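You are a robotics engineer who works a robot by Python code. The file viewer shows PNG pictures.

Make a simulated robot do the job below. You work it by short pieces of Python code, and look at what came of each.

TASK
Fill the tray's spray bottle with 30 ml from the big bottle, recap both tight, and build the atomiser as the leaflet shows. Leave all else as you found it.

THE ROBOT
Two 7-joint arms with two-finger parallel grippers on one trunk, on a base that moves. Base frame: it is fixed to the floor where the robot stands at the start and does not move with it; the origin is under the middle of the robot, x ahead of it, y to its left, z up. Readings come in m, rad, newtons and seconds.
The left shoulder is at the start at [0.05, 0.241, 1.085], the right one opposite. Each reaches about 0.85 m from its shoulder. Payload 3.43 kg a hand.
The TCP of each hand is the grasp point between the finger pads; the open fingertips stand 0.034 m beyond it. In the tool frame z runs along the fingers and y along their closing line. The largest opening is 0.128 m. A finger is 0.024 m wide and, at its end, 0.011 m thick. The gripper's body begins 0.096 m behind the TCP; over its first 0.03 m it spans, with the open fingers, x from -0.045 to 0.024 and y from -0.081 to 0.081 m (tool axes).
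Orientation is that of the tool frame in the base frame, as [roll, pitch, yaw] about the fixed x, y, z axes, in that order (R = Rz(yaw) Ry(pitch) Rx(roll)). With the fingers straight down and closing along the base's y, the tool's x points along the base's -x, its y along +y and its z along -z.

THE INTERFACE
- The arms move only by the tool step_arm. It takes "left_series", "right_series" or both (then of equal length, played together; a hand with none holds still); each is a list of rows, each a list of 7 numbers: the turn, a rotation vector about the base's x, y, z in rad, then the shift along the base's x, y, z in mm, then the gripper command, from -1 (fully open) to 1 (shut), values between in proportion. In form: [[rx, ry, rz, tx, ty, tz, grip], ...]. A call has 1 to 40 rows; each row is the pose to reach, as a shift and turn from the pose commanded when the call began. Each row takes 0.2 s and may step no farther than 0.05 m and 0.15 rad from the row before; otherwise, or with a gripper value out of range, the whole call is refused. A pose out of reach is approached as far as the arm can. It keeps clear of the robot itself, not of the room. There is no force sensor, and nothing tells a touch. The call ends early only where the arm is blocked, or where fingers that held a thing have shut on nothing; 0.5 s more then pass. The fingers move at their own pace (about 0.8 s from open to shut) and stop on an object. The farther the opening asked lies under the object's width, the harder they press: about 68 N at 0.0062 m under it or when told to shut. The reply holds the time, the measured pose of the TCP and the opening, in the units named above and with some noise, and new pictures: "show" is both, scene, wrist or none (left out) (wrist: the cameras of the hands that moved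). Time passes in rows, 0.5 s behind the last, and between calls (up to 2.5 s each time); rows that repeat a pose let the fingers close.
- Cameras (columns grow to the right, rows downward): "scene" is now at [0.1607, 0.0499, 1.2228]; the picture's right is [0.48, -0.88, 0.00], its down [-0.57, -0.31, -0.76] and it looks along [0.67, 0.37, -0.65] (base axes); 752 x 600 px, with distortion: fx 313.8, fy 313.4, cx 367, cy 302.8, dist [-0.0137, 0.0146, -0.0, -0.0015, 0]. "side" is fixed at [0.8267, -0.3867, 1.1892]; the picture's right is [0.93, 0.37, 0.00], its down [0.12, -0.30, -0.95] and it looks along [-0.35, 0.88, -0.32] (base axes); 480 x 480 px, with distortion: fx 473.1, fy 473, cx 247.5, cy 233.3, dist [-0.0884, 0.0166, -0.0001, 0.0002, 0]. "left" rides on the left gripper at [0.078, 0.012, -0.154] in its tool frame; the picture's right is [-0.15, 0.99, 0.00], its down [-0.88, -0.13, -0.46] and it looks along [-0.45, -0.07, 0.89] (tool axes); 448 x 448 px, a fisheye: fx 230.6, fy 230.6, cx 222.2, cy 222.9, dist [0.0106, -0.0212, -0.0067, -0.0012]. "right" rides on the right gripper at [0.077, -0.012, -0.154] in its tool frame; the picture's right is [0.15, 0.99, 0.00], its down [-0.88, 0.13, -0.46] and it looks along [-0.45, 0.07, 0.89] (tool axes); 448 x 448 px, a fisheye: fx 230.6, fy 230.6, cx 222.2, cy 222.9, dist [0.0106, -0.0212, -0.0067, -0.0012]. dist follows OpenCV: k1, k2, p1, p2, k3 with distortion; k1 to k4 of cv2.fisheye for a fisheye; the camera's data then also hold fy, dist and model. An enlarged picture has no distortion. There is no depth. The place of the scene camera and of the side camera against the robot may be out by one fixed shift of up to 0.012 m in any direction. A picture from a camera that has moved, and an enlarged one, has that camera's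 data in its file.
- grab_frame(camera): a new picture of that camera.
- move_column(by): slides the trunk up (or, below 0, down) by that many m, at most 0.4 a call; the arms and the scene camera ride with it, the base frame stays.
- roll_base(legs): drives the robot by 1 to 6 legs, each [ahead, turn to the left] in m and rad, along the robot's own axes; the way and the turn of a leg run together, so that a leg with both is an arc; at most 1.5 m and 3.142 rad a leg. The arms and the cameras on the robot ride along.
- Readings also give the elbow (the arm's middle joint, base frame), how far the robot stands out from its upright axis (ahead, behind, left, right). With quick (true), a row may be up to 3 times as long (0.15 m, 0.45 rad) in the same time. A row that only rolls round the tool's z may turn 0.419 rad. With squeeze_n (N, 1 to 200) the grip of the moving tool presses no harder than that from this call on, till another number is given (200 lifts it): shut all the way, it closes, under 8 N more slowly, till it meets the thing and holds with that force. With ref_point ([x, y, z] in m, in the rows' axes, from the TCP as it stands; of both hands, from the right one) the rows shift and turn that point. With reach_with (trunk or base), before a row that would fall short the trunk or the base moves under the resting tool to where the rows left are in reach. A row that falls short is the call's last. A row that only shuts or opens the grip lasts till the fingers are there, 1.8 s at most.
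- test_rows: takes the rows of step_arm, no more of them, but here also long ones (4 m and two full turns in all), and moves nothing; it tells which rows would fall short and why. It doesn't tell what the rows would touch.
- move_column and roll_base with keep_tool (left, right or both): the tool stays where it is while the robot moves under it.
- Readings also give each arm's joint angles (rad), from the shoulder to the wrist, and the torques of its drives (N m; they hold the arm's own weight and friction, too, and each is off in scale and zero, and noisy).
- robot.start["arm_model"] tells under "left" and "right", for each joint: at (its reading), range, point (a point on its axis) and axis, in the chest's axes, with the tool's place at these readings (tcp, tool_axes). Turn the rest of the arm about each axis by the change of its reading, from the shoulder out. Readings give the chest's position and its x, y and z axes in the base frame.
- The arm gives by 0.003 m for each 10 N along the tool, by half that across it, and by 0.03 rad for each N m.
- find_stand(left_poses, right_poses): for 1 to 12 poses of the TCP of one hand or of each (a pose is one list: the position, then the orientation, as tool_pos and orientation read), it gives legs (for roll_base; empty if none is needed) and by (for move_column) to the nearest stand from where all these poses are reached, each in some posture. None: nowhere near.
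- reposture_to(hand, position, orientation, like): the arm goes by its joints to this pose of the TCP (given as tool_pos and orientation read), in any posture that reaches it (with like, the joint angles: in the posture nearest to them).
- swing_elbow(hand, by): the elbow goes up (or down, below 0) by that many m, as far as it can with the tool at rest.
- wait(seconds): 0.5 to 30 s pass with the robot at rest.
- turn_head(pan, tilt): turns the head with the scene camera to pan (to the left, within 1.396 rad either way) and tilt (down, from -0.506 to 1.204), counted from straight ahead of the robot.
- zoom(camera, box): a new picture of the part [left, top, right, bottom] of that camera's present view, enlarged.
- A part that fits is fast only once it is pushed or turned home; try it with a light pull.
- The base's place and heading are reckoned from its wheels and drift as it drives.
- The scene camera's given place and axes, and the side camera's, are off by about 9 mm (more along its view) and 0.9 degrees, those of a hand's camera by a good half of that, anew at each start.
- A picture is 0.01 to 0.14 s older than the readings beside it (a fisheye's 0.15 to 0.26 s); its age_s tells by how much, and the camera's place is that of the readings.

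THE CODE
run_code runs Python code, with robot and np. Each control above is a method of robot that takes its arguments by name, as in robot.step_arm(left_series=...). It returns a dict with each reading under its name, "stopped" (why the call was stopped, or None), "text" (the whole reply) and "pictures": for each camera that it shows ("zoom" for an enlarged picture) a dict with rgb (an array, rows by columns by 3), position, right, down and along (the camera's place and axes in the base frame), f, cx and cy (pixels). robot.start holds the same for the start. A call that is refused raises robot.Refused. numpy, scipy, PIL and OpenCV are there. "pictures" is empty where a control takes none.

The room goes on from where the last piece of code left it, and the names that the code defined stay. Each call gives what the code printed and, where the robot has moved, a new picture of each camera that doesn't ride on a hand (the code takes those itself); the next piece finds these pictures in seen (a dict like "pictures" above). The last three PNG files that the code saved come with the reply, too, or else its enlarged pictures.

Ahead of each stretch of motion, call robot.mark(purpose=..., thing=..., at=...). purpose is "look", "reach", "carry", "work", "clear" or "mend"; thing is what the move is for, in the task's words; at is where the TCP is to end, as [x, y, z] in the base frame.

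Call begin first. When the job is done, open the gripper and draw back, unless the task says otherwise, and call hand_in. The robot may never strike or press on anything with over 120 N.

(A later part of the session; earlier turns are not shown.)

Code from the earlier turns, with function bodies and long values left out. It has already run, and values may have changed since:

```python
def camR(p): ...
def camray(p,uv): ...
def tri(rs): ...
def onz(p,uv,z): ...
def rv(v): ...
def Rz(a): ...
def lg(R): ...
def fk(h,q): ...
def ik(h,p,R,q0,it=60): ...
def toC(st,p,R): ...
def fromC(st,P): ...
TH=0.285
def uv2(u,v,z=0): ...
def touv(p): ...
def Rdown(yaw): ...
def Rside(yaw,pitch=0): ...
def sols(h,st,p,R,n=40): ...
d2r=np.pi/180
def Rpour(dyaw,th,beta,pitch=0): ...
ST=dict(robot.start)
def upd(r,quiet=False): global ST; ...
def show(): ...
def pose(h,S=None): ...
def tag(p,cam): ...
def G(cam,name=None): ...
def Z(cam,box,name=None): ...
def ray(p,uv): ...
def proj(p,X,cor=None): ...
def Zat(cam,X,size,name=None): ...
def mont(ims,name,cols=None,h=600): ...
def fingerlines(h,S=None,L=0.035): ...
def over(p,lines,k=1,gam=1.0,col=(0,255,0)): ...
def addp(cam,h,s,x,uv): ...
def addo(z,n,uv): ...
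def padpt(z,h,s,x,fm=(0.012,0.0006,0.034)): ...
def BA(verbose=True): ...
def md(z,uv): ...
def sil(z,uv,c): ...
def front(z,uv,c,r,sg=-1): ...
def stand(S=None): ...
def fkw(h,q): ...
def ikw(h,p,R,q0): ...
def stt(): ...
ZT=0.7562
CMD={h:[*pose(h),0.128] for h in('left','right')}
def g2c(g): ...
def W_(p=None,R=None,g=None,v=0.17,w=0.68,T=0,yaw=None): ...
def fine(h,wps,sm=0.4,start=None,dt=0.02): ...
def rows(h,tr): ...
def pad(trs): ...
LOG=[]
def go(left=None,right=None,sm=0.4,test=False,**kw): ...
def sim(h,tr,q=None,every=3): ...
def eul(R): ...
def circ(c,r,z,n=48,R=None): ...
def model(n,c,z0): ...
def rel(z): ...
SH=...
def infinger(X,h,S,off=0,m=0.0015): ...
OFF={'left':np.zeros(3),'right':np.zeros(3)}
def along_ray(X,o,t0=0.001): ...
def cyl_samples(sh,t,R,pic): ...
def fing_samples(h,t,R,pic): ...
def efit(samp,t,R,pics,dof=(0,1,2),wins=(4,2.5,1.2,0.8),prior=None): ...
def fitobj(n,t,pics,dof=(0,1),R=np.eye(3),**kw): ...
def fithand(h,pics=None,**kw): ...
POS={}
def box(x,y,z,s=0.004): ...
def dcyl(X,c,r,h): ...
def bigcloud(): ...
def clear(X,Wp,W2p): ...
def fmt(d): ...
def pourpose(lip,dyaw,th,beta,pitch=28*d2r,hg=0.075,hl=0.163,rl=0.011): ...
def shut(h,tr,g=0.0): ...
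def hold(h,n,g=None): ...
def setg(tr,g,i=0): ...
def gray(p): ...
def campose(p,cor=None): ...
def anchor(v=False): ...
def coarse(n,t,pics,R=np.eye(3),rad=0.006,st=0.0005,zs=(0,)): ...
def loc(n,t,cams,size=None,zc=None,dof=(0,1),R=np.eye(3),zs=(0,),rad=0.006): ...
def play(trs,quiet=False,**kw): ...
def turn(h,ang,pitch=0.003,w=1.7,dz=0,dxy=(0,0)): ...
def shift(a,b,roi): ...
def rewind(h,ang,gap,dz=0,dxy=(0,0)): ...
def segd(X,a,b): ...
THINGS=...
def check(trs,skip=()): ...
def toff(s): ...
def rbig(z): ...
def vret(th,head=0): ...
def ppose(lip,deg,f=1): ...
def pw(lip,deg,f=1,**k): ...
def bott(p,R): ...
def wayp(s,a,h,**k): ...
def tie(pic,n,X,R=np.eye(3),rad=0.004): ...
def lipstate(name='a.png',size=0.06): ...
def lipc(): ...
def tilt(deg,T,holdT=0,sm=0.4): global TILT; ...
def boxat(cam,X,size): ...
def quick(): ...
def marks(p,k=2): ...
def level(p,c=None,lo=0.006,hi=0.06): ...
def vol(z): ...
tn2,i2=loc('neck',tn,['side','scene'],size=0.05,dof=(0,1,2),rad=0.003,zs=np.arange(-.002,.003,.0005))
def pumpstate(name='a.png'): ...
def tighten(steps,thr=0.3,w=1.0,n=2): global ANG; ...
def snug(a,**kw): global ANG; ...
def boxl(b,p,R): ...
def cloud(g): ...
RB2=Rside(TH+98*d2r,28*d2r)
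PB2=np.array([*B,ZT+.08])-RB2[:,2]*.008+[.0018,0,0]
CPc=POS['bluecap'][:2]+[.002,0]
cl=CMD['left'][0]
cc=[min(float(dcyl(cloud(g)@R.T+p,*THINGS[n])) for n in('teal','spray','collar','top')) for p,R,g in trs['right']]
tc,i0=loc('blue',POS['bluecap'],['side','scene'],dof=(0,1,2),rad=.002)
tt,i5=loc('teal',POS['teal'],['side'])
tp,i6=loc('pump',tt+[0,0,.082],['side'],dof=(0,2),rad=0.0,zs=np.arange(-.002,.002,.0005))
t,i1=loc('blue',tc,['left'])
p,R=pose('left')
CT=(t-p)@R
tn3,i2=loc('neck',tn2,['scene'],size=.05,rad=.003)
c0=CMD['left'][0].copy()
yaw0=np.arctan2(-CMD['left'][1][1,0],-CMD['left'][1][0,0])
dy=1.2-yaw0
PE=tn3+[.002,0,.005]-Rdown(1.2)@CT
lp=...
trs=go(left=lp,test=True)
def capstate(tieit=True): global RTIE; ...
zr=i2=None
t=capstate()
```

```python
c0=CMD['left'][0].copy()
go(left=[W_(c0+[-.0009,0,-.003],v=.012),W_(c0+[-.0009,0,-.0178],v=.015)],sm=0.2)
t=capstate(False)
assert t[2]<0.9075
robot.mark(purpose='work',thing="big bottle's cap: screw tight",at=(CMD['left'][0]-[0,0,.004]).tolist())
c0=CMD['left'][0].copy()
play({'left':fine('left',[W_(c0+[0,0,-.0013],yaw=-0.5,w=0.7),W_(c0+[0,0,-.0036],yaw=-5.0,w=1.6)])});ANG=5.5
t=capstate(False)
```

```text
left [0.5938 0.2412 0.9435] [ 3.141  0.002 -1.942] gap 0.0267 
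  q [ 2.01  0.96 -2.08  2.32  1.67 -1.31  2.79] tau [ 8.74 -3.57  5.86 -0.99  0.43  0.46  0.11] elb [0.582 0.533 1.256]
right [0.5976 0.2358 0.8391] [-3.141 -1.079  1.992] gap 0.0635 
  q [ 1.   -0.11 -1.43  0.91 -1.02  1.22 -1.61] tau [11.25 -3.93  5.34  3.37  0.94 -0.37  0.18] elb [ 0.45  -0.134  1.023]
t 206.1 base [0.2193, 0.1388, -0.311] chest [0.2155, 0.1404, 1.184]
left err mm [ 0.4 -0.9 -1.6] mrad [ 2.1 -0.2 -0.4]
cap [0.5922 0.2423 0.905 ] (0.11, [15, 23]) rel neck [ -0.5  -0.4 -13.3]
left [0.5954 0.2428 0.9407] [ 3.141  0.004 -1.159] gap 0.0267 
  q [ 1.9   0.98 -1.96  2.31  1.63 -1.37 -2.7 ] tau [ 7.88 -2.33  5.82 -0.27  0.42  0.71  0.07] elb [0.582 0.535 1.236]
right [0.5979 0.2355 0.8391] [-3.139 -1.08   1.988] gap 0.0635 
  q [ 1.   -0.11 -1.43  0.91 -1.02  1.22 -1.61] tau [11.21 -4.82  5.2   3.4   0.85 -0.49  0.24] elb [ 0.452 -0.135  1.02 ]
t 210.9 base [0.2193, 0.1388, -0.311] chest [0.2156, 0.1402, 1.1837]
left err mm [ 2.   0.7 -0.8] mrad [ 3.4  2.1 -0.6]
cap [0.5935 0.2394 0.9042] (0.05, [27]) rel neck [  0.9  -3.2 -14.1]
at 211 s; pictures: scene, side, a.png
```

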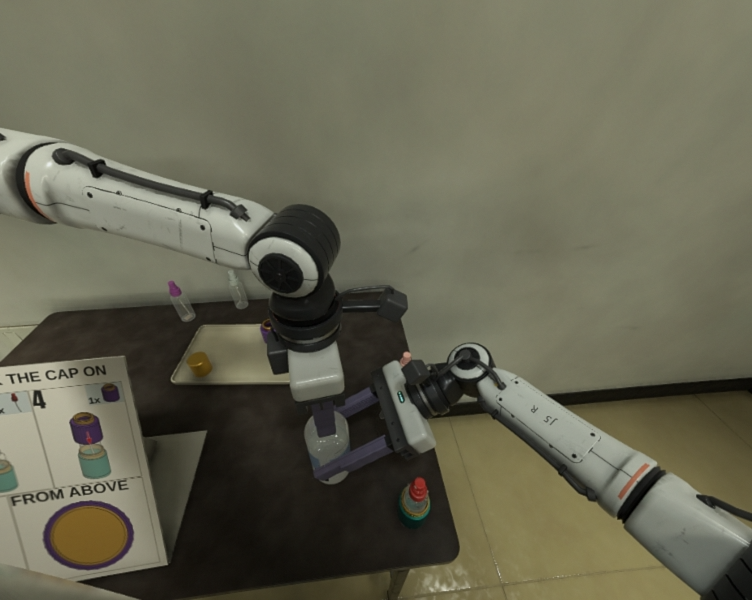

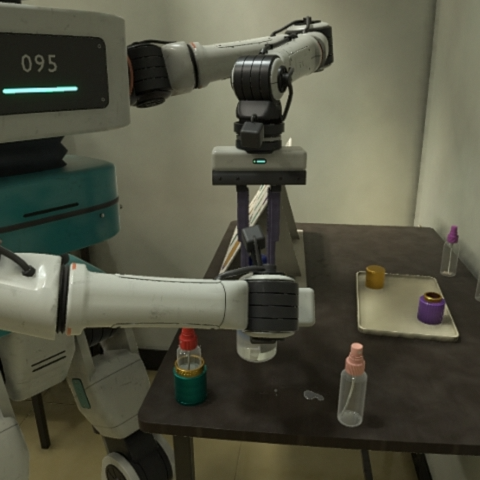

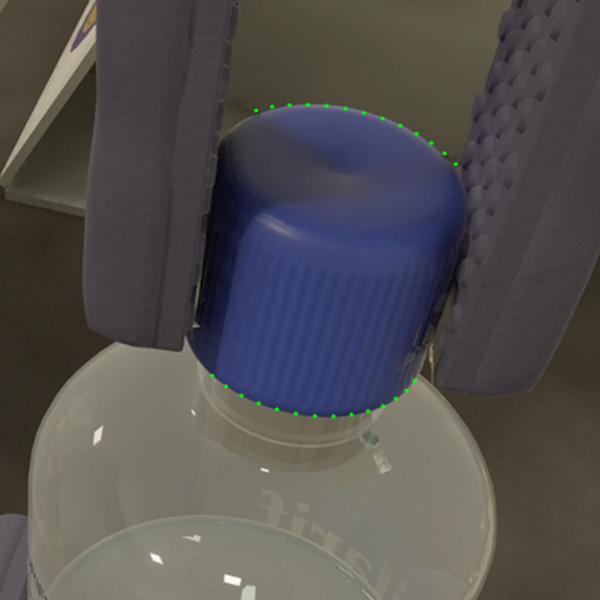

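```python
def capz():
    pic=Zat('right',np.array([*tn3[:2],0.905]),0.065);campose(pic);pic['_T']=RTIE
    t,_,im,q=fitobj('blue',coarse('blue',[*tn3[:2],0.9025],[pic],rad=0,zs=np.arange(-.003,.0031,.0002)),[pic],(0,2),wins=(.8,.5));print('cap z',t,q);return im
SH['blue']['no']=[(0,1)]
capz()
play({'left':rewind('left',5.2,0.040,-0.0015,(.0003,0))},squeeze_n=40);capz()
NK=np.array([*tn3[:2],0.905]);SZ=0.07;PR=[Zat('right',NK,SZ)];PLs=[Zat('left',NK,SZ)]
tighten([1.6,0.8,0.8,0.6,0.5],n=1,w=1.3);im=capz()
mont(PR[-3:]+im,'a.png',None,480)
```

```text
cap z [0.5926 0.2426 0.9014] (0.0, [15])
left [0.5934 0.2412 0.9391] [-3.14   0.004 -2.236] gap 0.0268 
  q [ 1.98  0.96 -2.05  2.32  1.64 -1.32  2.5 ] tau [ 8.04 -2.96  5.4  -1.19  0.15  0.34  0.14] elb [0.581 0.534 1.251]
right [0.598  0.2359 0.8391] [-3.141 -1.078  1.992] gap 0.0635 
  q [ 1.   -0.11 -1.43  0.9  -1.02  1.22 -1.61] tau [11.25 -4.6   4.73  3.69  0.9  -0.04  0.18] elb [ 0.45  -0.133  1.024]
t 216.3 base [0.2193, 0.1388, -0.311] chest [0.2154, 0.1404, 1.1842]
left err mm [-0.3 -0.9 -0.9] mrad [ 2.2 -3.7  5.6]
cap z [0.5924 0.2426 0.9015] (0.01, [14])
7.1 tau7 0.0 yaw err -1.6 err [ 1.  -0.3 -0.1] gap 0.0268 0.0635 j7 0.894 R tau [1.05, 0.19, 0.23]
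7.9 tau7 0.04 yaw err -4.6 err [-0.   0.   0.3] gap 0.0268 0.0635 j7 0.096 R tau [1.24, -0.19, 0.21]
8.7 tau7 0.0 yaw err -3.6 err [0.6 1.3 0.6] gap 0.0268 0.0635 j7 -0.703 R tau [0.94, -0.51, 0.34]
9.3 tau7 -0.48 yaw err 15.4 err [ 2.1  1.  -0.5] gap 0.0268 0.0635 j7 -1.286 R tau [0.66, -0.29, 0.17]
cap z [0.5927 0.2426 0.8995] (0.0, [])
at 222 s; pictures: scene, side, a.png
```

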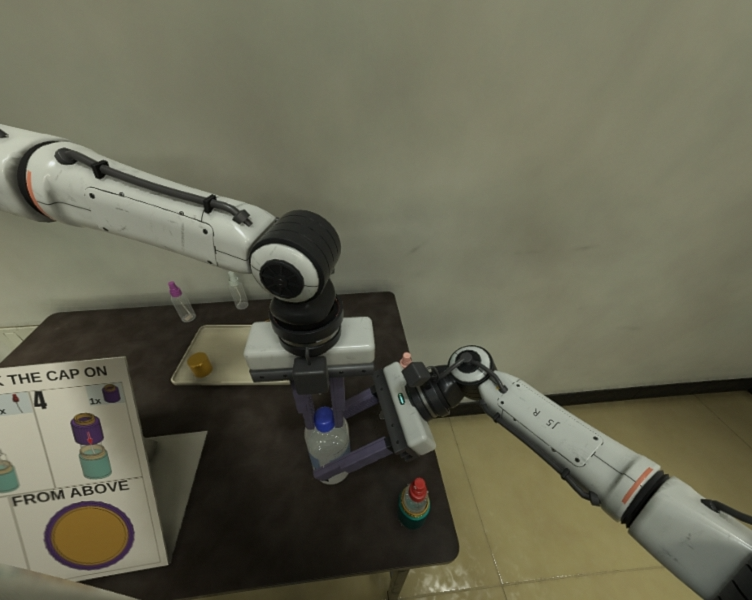

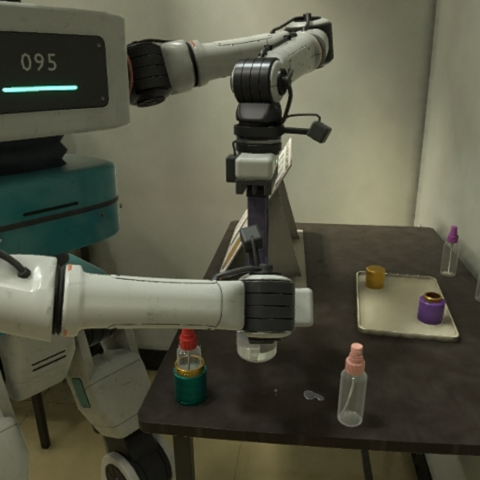

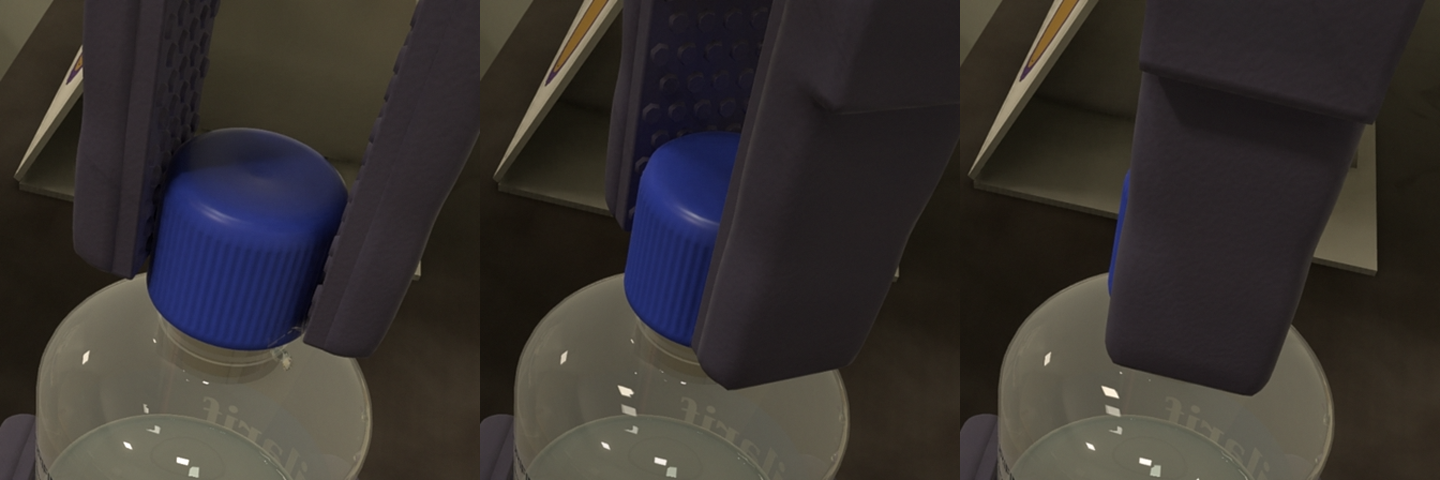

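```python
import inspect
for k in [k for k in ST if 'times;' in k]: ST.pop(k)
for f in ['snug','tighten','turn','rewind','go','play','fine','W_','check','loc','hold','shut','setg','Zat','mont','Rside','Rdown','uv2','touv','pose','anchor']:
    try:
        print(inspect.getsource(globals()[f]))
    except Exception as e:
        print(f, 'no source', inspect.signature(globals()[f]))
print({k:(np.round(v[0],4),v[2]) for k,v in CMD.items()})
print(list(ST.keys())[:40])
```

```text
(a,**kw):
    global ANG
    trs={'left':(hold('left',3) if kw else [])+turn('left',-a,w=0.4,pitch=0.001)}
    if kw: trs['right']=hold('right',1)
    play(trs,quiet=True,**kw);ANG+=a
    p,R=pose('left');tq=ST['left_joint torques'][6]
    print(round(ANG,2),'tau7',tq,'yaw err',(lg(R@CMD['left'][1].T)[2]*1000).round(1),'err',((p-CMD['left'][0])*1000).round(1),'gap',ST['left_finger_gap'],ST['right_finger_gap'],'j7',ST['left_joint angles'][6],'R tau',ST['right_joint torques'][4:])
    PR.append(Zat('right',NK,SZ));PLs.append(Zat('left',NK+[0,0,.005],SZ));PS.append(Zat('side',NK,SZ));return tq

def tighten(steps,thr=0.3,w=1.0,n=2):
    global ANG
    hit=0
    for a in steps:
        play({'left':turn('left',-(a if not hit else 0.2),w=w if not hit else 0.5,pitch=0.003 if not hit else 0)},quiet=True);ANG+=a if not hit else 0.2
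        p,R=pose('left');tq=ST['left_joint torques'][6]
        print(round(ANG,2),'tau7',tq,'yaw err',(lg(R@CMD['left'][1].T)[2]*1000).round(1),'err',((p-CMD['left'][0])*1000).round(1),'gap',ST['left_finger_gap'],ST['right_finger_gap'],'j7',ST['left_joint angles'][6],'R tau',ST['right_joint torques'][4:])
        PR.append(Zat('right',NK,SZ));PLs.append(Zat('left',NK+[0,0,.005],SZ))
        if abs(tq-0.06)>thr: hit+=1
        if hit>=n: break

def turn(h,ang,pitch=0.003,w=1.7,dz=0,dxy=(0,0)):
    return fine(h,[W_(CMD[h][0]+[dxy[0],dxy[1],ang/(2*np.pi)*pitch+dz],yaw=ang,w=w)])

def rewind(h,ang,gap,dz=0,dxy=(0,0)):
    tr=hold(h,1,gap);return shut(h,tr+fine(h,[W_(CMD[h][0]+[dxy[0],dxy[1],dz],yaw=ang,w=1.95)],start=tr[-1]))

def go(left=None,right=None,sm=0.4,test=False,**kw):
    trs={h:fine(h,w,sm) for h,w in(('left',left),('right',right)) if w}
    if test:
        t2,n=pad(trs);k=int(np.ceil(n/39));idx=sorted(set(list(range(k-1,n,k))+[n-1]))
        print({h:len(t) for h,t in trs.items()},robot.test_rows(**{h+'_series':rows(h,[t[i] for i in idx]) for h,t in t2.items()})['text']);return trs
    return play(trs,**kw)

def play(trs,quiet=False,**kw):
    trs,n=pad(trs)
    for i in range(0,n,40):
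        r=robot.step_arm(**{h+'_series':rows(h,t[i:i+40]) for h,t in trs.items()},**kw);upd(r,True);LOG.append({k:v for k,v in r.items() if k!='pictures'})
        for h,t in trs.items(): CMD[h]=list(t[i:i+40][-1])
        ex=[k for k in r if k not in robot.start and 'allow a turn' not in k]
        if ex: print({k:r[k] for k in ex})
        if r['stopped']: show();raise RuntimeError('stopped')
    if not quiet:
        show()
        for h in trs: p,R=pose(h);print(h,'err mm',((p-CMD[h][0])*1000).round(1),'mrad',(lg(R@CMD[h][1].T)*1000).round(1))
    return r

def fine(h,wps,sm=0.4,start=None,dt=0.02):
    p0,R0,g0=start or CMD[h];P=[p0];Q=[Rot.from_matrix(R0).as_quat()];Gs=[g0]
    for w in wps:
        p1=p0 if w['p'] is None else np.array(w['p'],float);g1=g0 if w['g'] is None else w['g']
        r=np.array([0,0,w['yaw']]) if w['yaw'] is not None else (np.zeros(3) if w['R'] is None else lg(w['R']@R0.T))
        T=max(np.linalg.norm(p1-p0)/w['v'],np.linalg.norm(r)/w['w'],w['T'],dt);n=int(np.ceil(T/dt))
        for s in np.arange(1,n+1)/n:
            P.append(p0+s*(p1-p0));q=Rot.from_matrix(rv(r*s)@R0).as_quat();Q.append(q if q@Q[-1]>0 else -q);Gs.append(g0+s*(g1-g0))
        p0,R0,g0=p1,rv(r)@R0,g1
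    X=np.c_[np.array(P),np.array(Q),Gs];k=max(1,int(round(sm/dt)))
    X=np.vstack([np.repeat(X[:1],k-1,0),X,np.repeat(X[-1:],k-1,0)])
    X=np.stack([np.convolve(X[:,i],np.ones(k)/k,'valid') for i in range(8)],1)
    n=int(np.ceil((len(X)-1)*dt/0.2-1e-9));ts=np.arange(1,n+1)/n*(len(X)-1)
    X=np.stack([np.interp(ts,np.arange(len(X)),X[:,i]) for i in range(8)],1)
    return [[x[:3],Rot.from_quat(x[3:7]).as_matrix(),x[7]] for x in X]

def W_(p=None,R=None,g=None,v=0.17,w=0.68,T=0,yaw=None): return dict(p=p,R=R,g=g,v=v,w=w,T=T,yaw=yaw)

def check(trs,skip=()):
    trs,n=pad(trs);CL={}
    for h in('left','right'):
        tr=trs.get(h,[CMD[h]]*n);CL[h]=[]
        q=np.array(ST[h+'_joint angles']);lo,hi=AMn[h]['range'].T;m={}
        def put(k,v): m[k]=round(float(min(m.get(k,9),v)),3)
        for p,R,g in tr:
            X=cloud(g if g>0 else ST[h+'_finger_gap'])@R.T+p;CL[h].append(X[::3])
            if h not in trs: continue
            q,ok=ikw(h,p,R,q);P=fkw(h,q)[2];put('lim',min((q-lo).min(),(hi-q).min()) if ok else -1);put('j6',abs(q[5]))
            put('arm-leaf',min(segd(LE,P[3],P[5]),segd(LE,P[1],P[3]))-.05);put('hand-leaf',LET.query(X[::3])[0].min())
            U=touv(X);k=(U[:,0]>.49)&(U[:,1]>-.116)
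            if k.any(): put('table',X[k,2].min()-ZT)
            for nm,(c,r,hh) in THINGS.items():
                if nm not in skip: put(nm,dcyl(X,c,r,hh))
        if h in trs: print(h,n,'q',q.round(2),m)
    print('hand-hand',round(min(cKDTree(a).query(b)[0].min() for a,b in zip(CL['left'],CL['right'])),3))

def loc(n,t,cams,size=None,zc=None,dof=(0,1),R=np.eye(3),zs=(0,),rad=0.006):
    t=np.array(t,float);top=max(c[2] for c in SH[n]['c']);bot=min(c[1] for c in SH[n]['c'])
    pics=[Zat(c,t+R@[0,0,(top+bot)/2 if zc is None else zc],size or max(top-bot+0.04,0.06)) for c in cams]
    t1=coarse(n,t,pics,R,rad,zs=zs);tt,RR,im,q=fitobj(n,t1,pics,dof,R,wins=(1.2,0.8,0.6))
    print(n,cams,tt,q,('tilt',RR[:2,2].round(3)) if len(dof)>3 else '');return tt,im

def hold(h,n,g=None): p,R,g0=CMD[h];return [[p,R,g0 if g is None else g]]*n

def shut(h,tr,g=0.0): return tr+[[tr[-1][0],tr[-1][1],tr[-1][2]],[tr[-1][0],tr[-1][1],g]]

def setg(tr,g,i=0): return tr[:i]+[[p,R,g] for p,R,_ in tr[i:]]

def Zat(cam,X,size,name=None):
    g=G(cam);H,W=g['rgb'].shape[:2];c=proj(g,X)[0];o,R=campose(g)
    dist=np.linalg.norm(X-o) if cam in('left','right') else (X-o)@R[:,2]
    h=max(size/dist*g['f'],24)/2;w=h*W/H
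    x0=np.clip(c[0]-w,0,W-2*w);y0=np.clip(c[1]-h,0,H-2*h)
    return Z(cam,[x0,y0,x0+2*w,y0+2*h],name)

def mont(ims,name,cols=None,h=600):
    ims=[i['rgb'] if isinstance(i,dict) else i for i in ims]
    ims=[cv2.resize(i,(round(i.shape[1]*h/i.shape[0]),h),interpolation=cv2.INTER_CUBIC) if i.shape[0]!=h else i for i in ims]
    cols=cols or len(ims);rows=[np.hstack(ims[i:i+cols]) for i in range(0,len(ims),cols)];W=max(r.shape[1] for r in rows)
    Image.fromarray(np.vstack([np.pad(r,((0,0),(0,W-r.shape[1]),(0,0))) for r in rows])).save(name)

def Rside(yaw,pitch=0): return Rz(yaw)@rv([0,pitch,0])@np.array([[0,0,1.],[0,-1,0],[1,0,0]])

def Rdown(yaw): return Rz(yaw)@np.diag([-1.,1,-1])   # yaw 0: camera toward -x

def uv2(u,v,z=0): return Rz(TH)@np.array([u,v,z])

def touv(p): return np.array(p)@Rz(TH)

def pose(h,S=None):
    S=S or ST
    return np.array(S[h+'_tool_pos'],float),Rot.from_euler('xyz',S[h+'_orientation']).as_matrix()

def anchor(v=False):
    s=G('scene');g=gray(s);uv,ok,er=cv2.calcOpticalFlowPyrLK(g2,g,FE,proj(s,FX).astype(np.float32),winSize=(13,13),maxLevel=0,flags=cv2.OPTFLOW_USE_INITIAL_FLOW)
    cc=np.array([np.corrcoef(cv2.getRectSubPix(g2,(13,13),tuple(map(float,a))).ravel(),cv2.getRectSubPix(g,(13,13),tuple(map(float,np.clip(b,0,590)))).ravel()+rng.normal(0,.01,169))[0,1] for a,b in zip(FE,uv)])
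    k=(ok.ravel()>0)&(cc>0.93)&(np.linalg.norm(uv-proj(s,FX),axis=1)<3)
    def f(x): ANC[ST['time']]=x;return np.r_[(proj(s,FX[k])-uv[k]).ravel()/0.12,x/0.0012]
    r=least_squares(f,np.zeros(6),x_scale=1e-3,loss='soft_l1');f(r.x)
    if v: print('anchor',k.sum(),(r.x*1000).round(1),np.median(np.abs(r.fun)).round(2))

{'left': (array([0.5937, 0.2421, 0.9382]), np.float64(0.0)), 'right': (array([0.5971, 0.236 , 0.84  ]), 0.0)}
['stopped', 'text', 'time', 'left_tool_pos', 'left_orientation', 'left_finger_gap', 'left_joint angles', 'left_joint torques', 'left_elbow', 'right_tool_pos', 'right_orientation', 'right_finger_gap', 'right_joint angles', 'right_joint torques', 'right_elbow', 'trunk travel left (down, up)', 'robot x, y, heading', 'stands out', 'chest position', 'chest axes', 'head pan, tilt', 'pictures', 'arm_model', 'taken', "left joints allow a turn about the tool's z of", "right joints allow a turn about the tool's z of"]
at 222 s; pictures: none, as the robot has not moved
```

```python
print(ANG,NK,SZ,ST['left_joint torques'],ST['right_joint torques'])
PR=[Zat('right',NK,SZ)];PLs=[Zat('left',NK+[0,0,.005],SZ)];PS=[Zat('side',NK,SZ)]
BB=np.array([0.5927,0.2426,0.83])
lab0=[Zat('side',BB,0.16),Zat('right',BB,0.16)]
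robot.mark(purpose='work',thing='cap of the big bottle',at=[float(x) for x in CMD['left'][0]])
snug(0.22,squeeze_n=55)
lab1=[Zat('side',BB,0.16),Zat('right',BB,0.16)]
mont([PR[0],PLs[0],PS[0],lab0[0],PR[1],PLs[1],PS[1],lab1[0]],'a.png',4,400)
```

```text
9.299999999999999 [0.5927 0.2426 0.905 ] 0.07 [7.86, -3.96, 5.92, 0.56, 0.72, 0.96, -0.48] [11.15, -4.81, 4.9, 3.46, 0.66, -0.29, 0.17]
9.52 tau7 -0.89 yaw err 31.4 err [ 2.7  0.8 -0.4] gap 0.0267 0.0638 j7 -1.491 R tau [0.53, 0.05, -0.22]
at 224 s; pictures: scene, side, a.png
```

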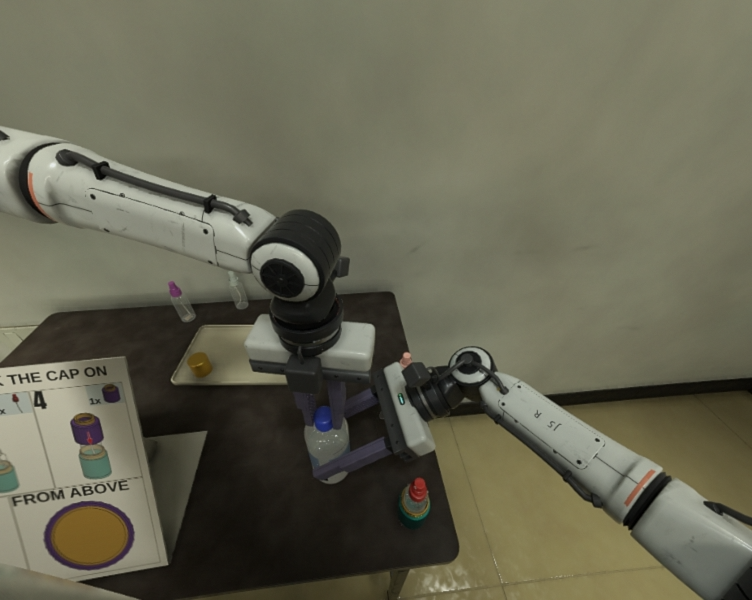

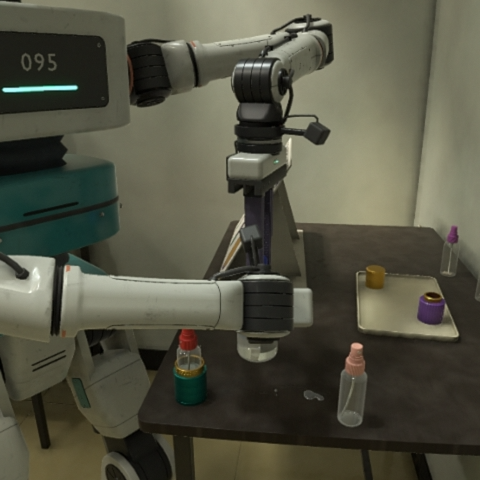

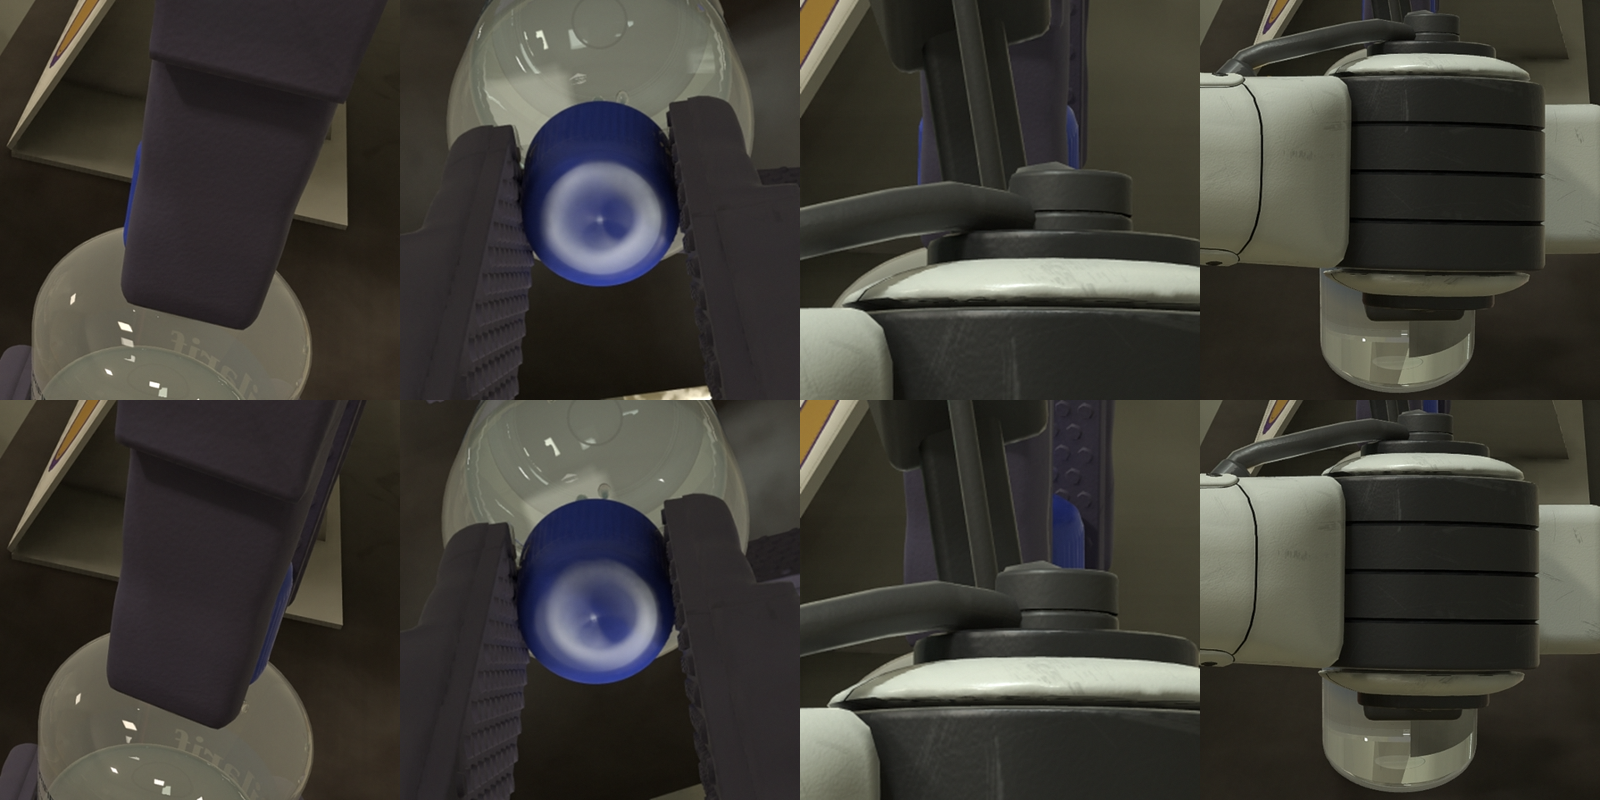

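```python
def boost(p,g=0.5): 
    a=p['rgb'] if isinstance(p,dict) else p
    return (255*(a/255.)**g).astype(np.uint8)
H=PLs[0]['rgb'].shape[0];print(H)
cr=lambda p:boost(p)[int(H*.18):int(H*.5),int(H*.25):int(H*.75)]
mont([cr(PLs[0]),cr(PLs[1])],'a.png',1,500)
mont([lab0[1],lab1[1]],'b.png',2,600)
print([(l['time'],l['left_joint torques'][6]) for l in LOG if abs(l['left_joint torques'][6]-0.06)>0.25])
```

```text
448
[(185.0, -0.28), (186.0, -0.34), (187.2, -0.35), (189.2, -0.58), (222.4, -0.48), (224.3, -0.89)]
at 224 s; pictures: a.png, b.png
```

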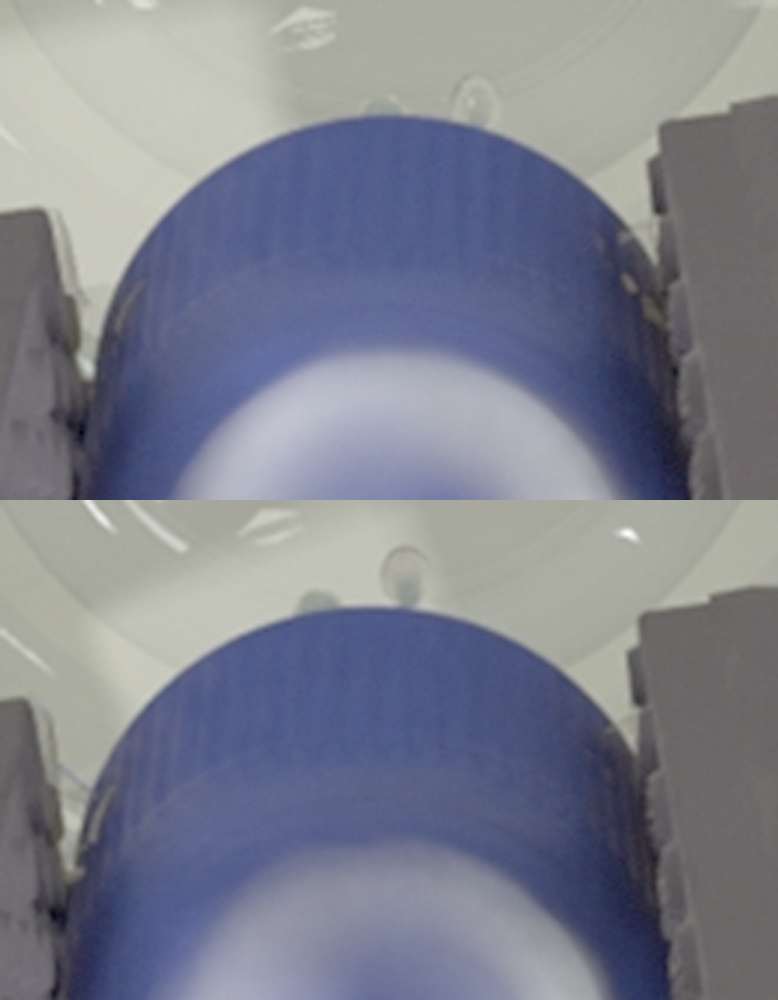

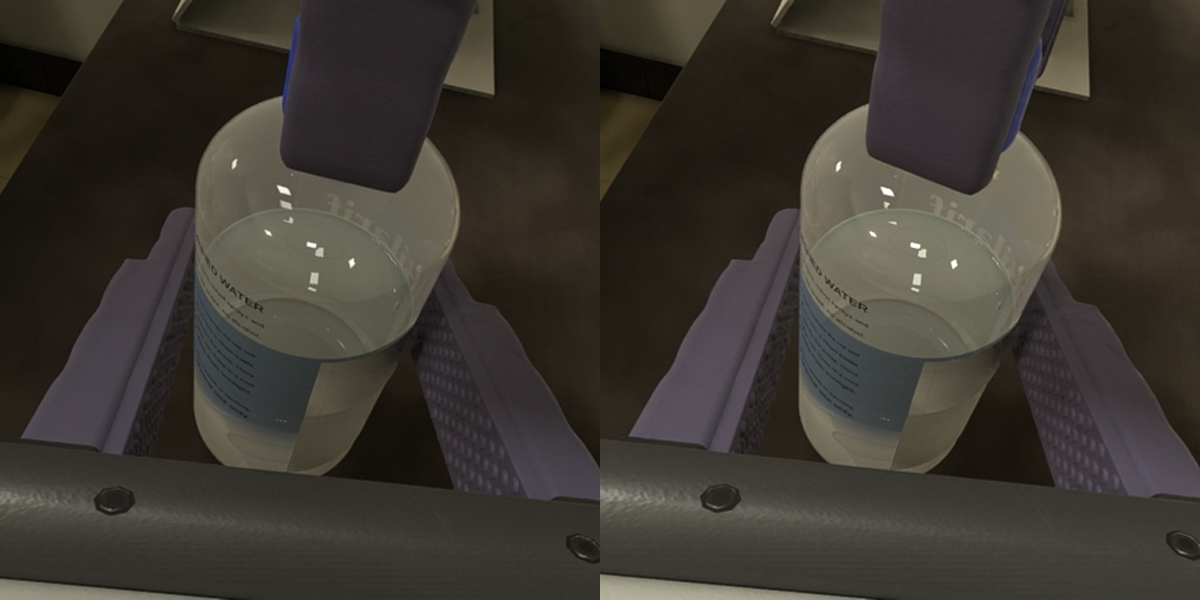

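```python
print(SH['purple'],SH['teal'],SH['gold'],SH['pump'],sep='\n')
anchor()
pl,Rl=CMD['left'][:2];yl=np.arctan2(-Rl[1,0],-Rl[0,0]);print('left yaw',yl)
print(touv(POS['purple']),touv(POS['gold']))
t,im=loc('teal',POS['teal'],['scene','side'])
t2,im2=loc('purple',POS['purple'],['side'])
mont(im+im2+[Zat('side',POS['purple']+[0.03,0,0.03],0.35)],'a.png',2,500)
TE=np.array([t[0],t[1],ZT])
for yaw in (45,55,65):
  for pit in (15,20):
    RT=Rside(TH+yaw*d2r,pit*d2r);PT=TE+[0.002,0,0.0225]-RT[:,2]*0.016
    wr=[W_(PB2-RB2[:,2]*.085,g=0.09),W_(uv2(0.64,-0.11,0.90),Rside(TH+92*d2r,28*d2r)),W_(uv2(0.55,-0.16,0.85),Rside(TH+72*d2r,20*d2r),g=0.075),W_(PT-RT[:,2]*0.065,RT),W_(PT,v=0.08)]
    print(yaw,pit);trs=go(right=wr,test=True);check(trs,skip=('big','bigneck','bluecap'))
```

```text
{'c': [(0.0227, 0.0, 0.038), (0.016, 0.0387, 0.046)], 'r': [(0.013, 0.0467)]}
{'c': [(0.02235, 0.0003, 0.0445), (0.0197, 0.0447, 0.0533)], 'r': [(0.0169, 0.0538)]}
{'c': [(0.0193, 0.0002, 0.0383)], 'r': []}
{'c': [(0.01175, 0.0, 0.0153), (0.0069, 0.0241, 0.0346)], 'r': [], 'no': [(1, 0)]}
left yaw -3.1200000000000014
[0.9443 0.2018 0.7609] [0.8632 0.3423 0.7606]
teal ['scene', 'side'] [0.547  0.1043 0.7562] (0.21, [181, 190]) 
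purple ['side'] [0.8496 0.4593 0.7609] (0.12, [165]) 
45 15
{'right': 19} every row is in reach
right 19 q [ 0.36  0.67 -1.26  1.76 -0.92  0.27 -1.73] {'lim': 0.306, 'j6': 0.272, 'arm-leaf': 0.399, 'hand-leaf': 0.215, 'table': 0.006, 'teal': 0.014, 'spray': 0.02, 'pink': 0.061, 'purple': 0.285, 'gold': 0.313, 'collar': 0.023, 'top': 0.022, 'pinkc': 0.05, 'pinkt': 0.042}
hand-hand 0.034
45 20
{'right': 19} every row is in reach
right 19 q [ 0.57  0.7  -1.49  1.83 -1.14  0.12 -1.38] {'lim': 0.305, 'j6': 0.122, 'arm-leaf': 0.399, 'hand-leaf': 0.215, 'table': 0.005, 'teal': 0.014, 'spray': 0.02, 'pink': 0.061, 'purple': 0.285, 'gold': 0.313, 'collar': 0.023, 'top': 0.022, 'pinkc': 0.05, 'pinkt': 0.042}
hand-hand 0.034
55 15
{'right': 18} every row is in reach
right 18 q [ 0.44  0.63 -1.25  1.65 -0.9   0.52 -1.74] {'lim': 0.305, 'j6': 0.515, 'arm-leaf': 0.399, 'hand-leaf': 0.214, 'table': 0.006, 'teal': 0.014, 'spray': 0.02, 'pink': 0.061, 'purple': 0.285, 'gold': 0.313, 'collar': 0.023, 'top': 0.022, 'pinkc': 0.05, 'pinkt': 0.042}
hand-hand 0.034
55 20
{'right': 17} every row is in reach
right 17 q [ 0.55  0.66 -1.35  1.72 -1.06  0.43 -1.52] {'lim': 0.306, 'j6': 0.429, 'arm-leaf': 0.4, 'hand-leaf': 0.215, 'table': 0.005, 'teal': 0.014, 'spray': 0.02, 'pink': 0.061, 'purple': 0.286, 'gold': 0.314, 'collar': 0.022, 'top': 0.023, 'pinkc': 0.05, 'pinkt': 0.042}
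hand-hand 0.034
65 15
{'right': 17} every row is in reach
right 17 q [ 0.53  0.57 -1.25  1.52 -0.88  0.75 -1.77] {'lim': 0.306, 'j6': 0.75, 'arm-leaf': 0.399, 'hand-leaf': 0.215, 'table': 0.006, 'teal': 0.014, 'spray': 0.02, 'pink': 0.061, 'purple': 0.285, 'gold': 0.313, 'collar': 0.023, 'top': 0.022, 'pinkc': 0.05, 'pinkt': 0.042}
hand-hand 0.034
65 20
{'right': 17} every row is in reach
right 17 q [ 0.6   0.59 -1.32  1.59 -0.99  0.68 -1.62] {'lim': 0.306, 'j6': 0.678, 'arm-leaf': 0.399, 'hand-leaf': 0.215, 'table': 0.005, 'teal': 0.014, 'spray': 0.02, 'pink': 0.061, 'purple': 0.285, 'gold': 0.313, 'collar': 0.023, 'top': 0.022, 'pinkc': 0.05, 'pinkt': 0.042}
hand-hand 0.034
at 224 s; pictures: scene, side, a.png
```

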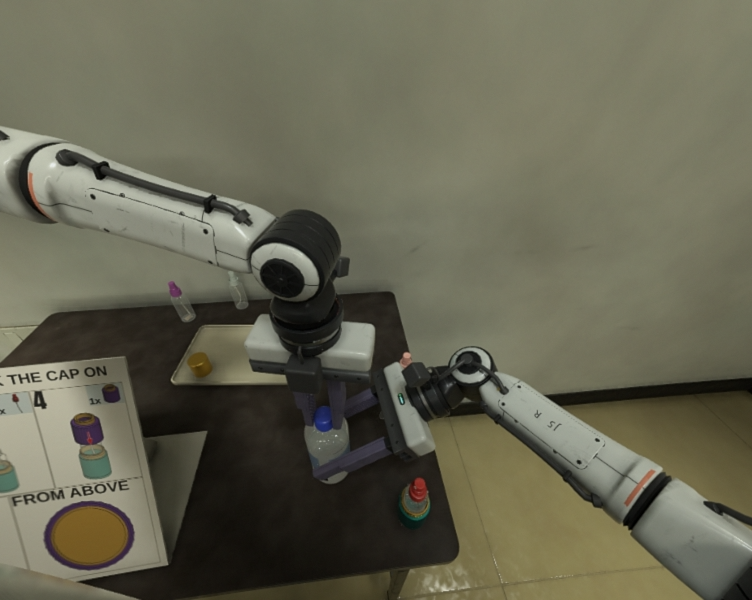

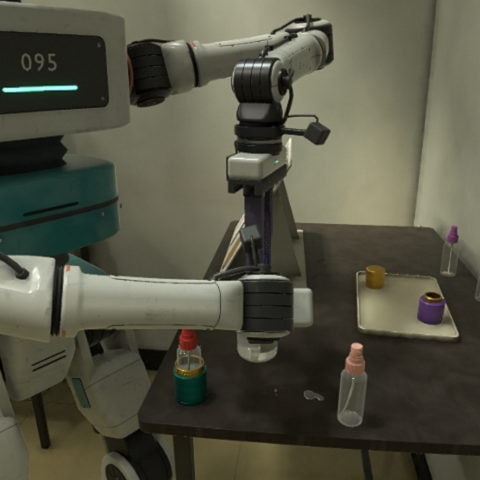

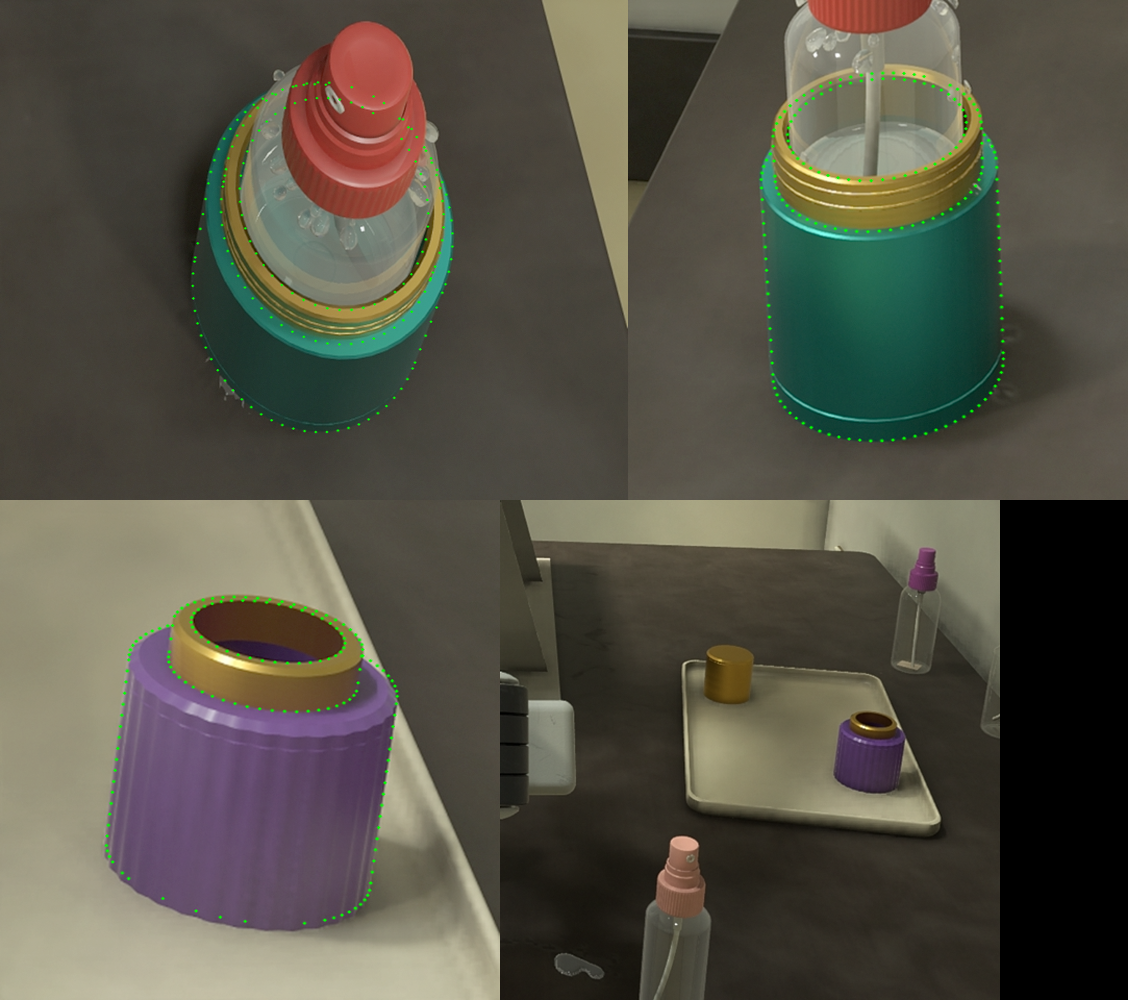

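```python
s=G('scene')
def onz(pic,uv,z):
    o,d=ray(pic,uv) if isinstance(ray(pic,uv),tuple) else (campose(pic)[0],ray(pic,uv))
    d=np.ravel(d);return o+d*(z-o[2])/d[2]
for nm,uv in dict(b1=(188,316),b2=(242,304),far=(300,296),trayfar=(230,325)).items():
    X=onz(s,uv,ZT);print(nm,X,touv(X))
tp,im=loc('pump',[0.547,0.104,0.8376],['scene','side'],dof=(0,1,2))
mont(im+[Z('scene',[150,250,350,410])],'a.png',3,500)
```

```text
b1 [0.8867 0.7131 0.7562] [1.0515 0.435  0.7562]
b2 [0.9558 0.5962 0.7562] [1.0848 0.3034 0.7562]
far [1.0157 0.4517 0.7562] [1.1018 0.1479 0.7562]
trayfar [0.8752 0.5876 0.7562] [1.0051 0.3178 0.7562]
pump ['scene', 'side'] [0.5476 0.1042 0.8382] (0.11, [49, 38])
at 224 s; pictures: a.png
```

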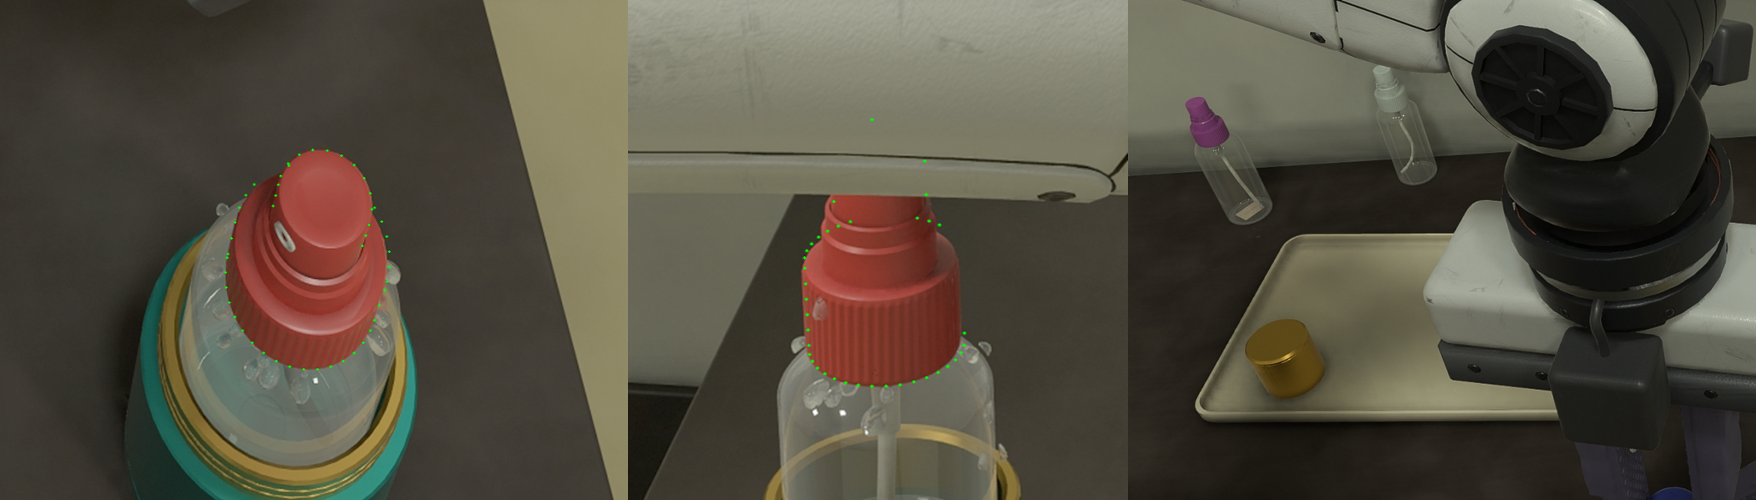

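```python
THINGS.pop('bluecap',None)
THINGS['b1']=[np.array([0.8867,0.7131]),0.025,0.125];THINGS['b2']=[np.array([0.9558,0.5962]),0.025,0.125]
POS['teal']=TE.copy()
pl=CMD['left'][0].copy()
l0=hold('left',2,0.044);r0=hold('right',1)+hold('right',1,0.09)
tl=l0+fine('left',[W_(pl+[0,0,0.04],v=0.08)],start=l0[-1],sm=0.3)
tr_=r0+fine('right',[W_(PB2-RB2[:,2]*.085,v=0.15)],start=r0[-1],sm=0.3)
trs={'left':tl,'right':tr_};check(trs,skip=('big','bigneck'))
robot.mark(purpose='clear',thing='big bottle',at=[float(x) for x in tl[-1][0]])
play(trs,squeeze_n=40)
anchor()
t,im=loc('blue',[0.5927,0.2426,0.9014],['scene','side'],dof=(0,1,2))
t2,im2=loc('blue',t,['right','left'],dof=(0,1,2))
mont(im+im2,'a.png',2,500)
```

```text
left 7 q [ 2.    0.99 -1.92  2.31  1.75 -1.42 -1.54] {'lim': 0.196, 'j6': 1.348, 'arm-leaf': 0.146, 'hand-leaf': 0.162, 'table': 0.148, 'teal': 0.128, 'spray': 0.116, 'pink': 0.172, 'purple': 0.298, 'gold': 0.319, 'collar': 0.11, 'top': 0.106, 'pinkc': 0.169, 'pinkt': 0.167, 'b1': 0.484, 'b2': 0.438}
right 7 q [ 1.09  0.   -1.37  0.91 -0.97  1.36 -1.63] {'lim': 0.292, 'j6': 1.223, 'arm-leaf': 0.392, 'hand-leaf': 0.212, 'table': 0.057, 'teal': 0.053, 'spray': 0.031, 'pink': 0.061, 'purple': 0.251, 'gold': 0.279, 'collar': 0.021, 'top': 0.023, 'pinkc': 0.05, 'pinkt': 0.042, 'b1': 0.466, 'b2': 0.418}
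hand-hand 0.036
left [0.5938 0.2429 0.9772] [3.141 0.001 0.022] gap 0.0436 
  q [ 1.98  1.   -1.91  2.31  1.74 -1.43 -1.54] tau [ 7.48 -2.94  4.73 -1.62  0.04  0.09  0.05] elb [0.576 0.542 1.252]
right [0.6268 0.168  0.8792] [-3.139 -1.08   1.991] gap 0.0898 
  q [ 1.09 -0.   -1.37  0.91 -0.97  1.36 -1.62] tau [12.78 -3.39  5.57  2.7   1.06  0.18  0.1 ] elb [ 0.458 -0.171  1.042]
t 226.8 base [0.2193, 0.1388, -0.311] chest [0.2151, 0.1406, 1.1844]
left err mm [ 0.1  0.8 -0.9] mrad [-0.6  1.   0.4]
right err mm [-1.2  0.4 -0.7] mrad [-2.4  0.2 -2.1]
blue ['scene', 'side'] [0.5925 0.2428 0.902 ] (0.07, [26, 30]) 
blue ['right', 'left'] [0.5943 0.2431 0.9014] (0.06, [34, 19])
at 227 s; pictures: scene, side, a.png
```

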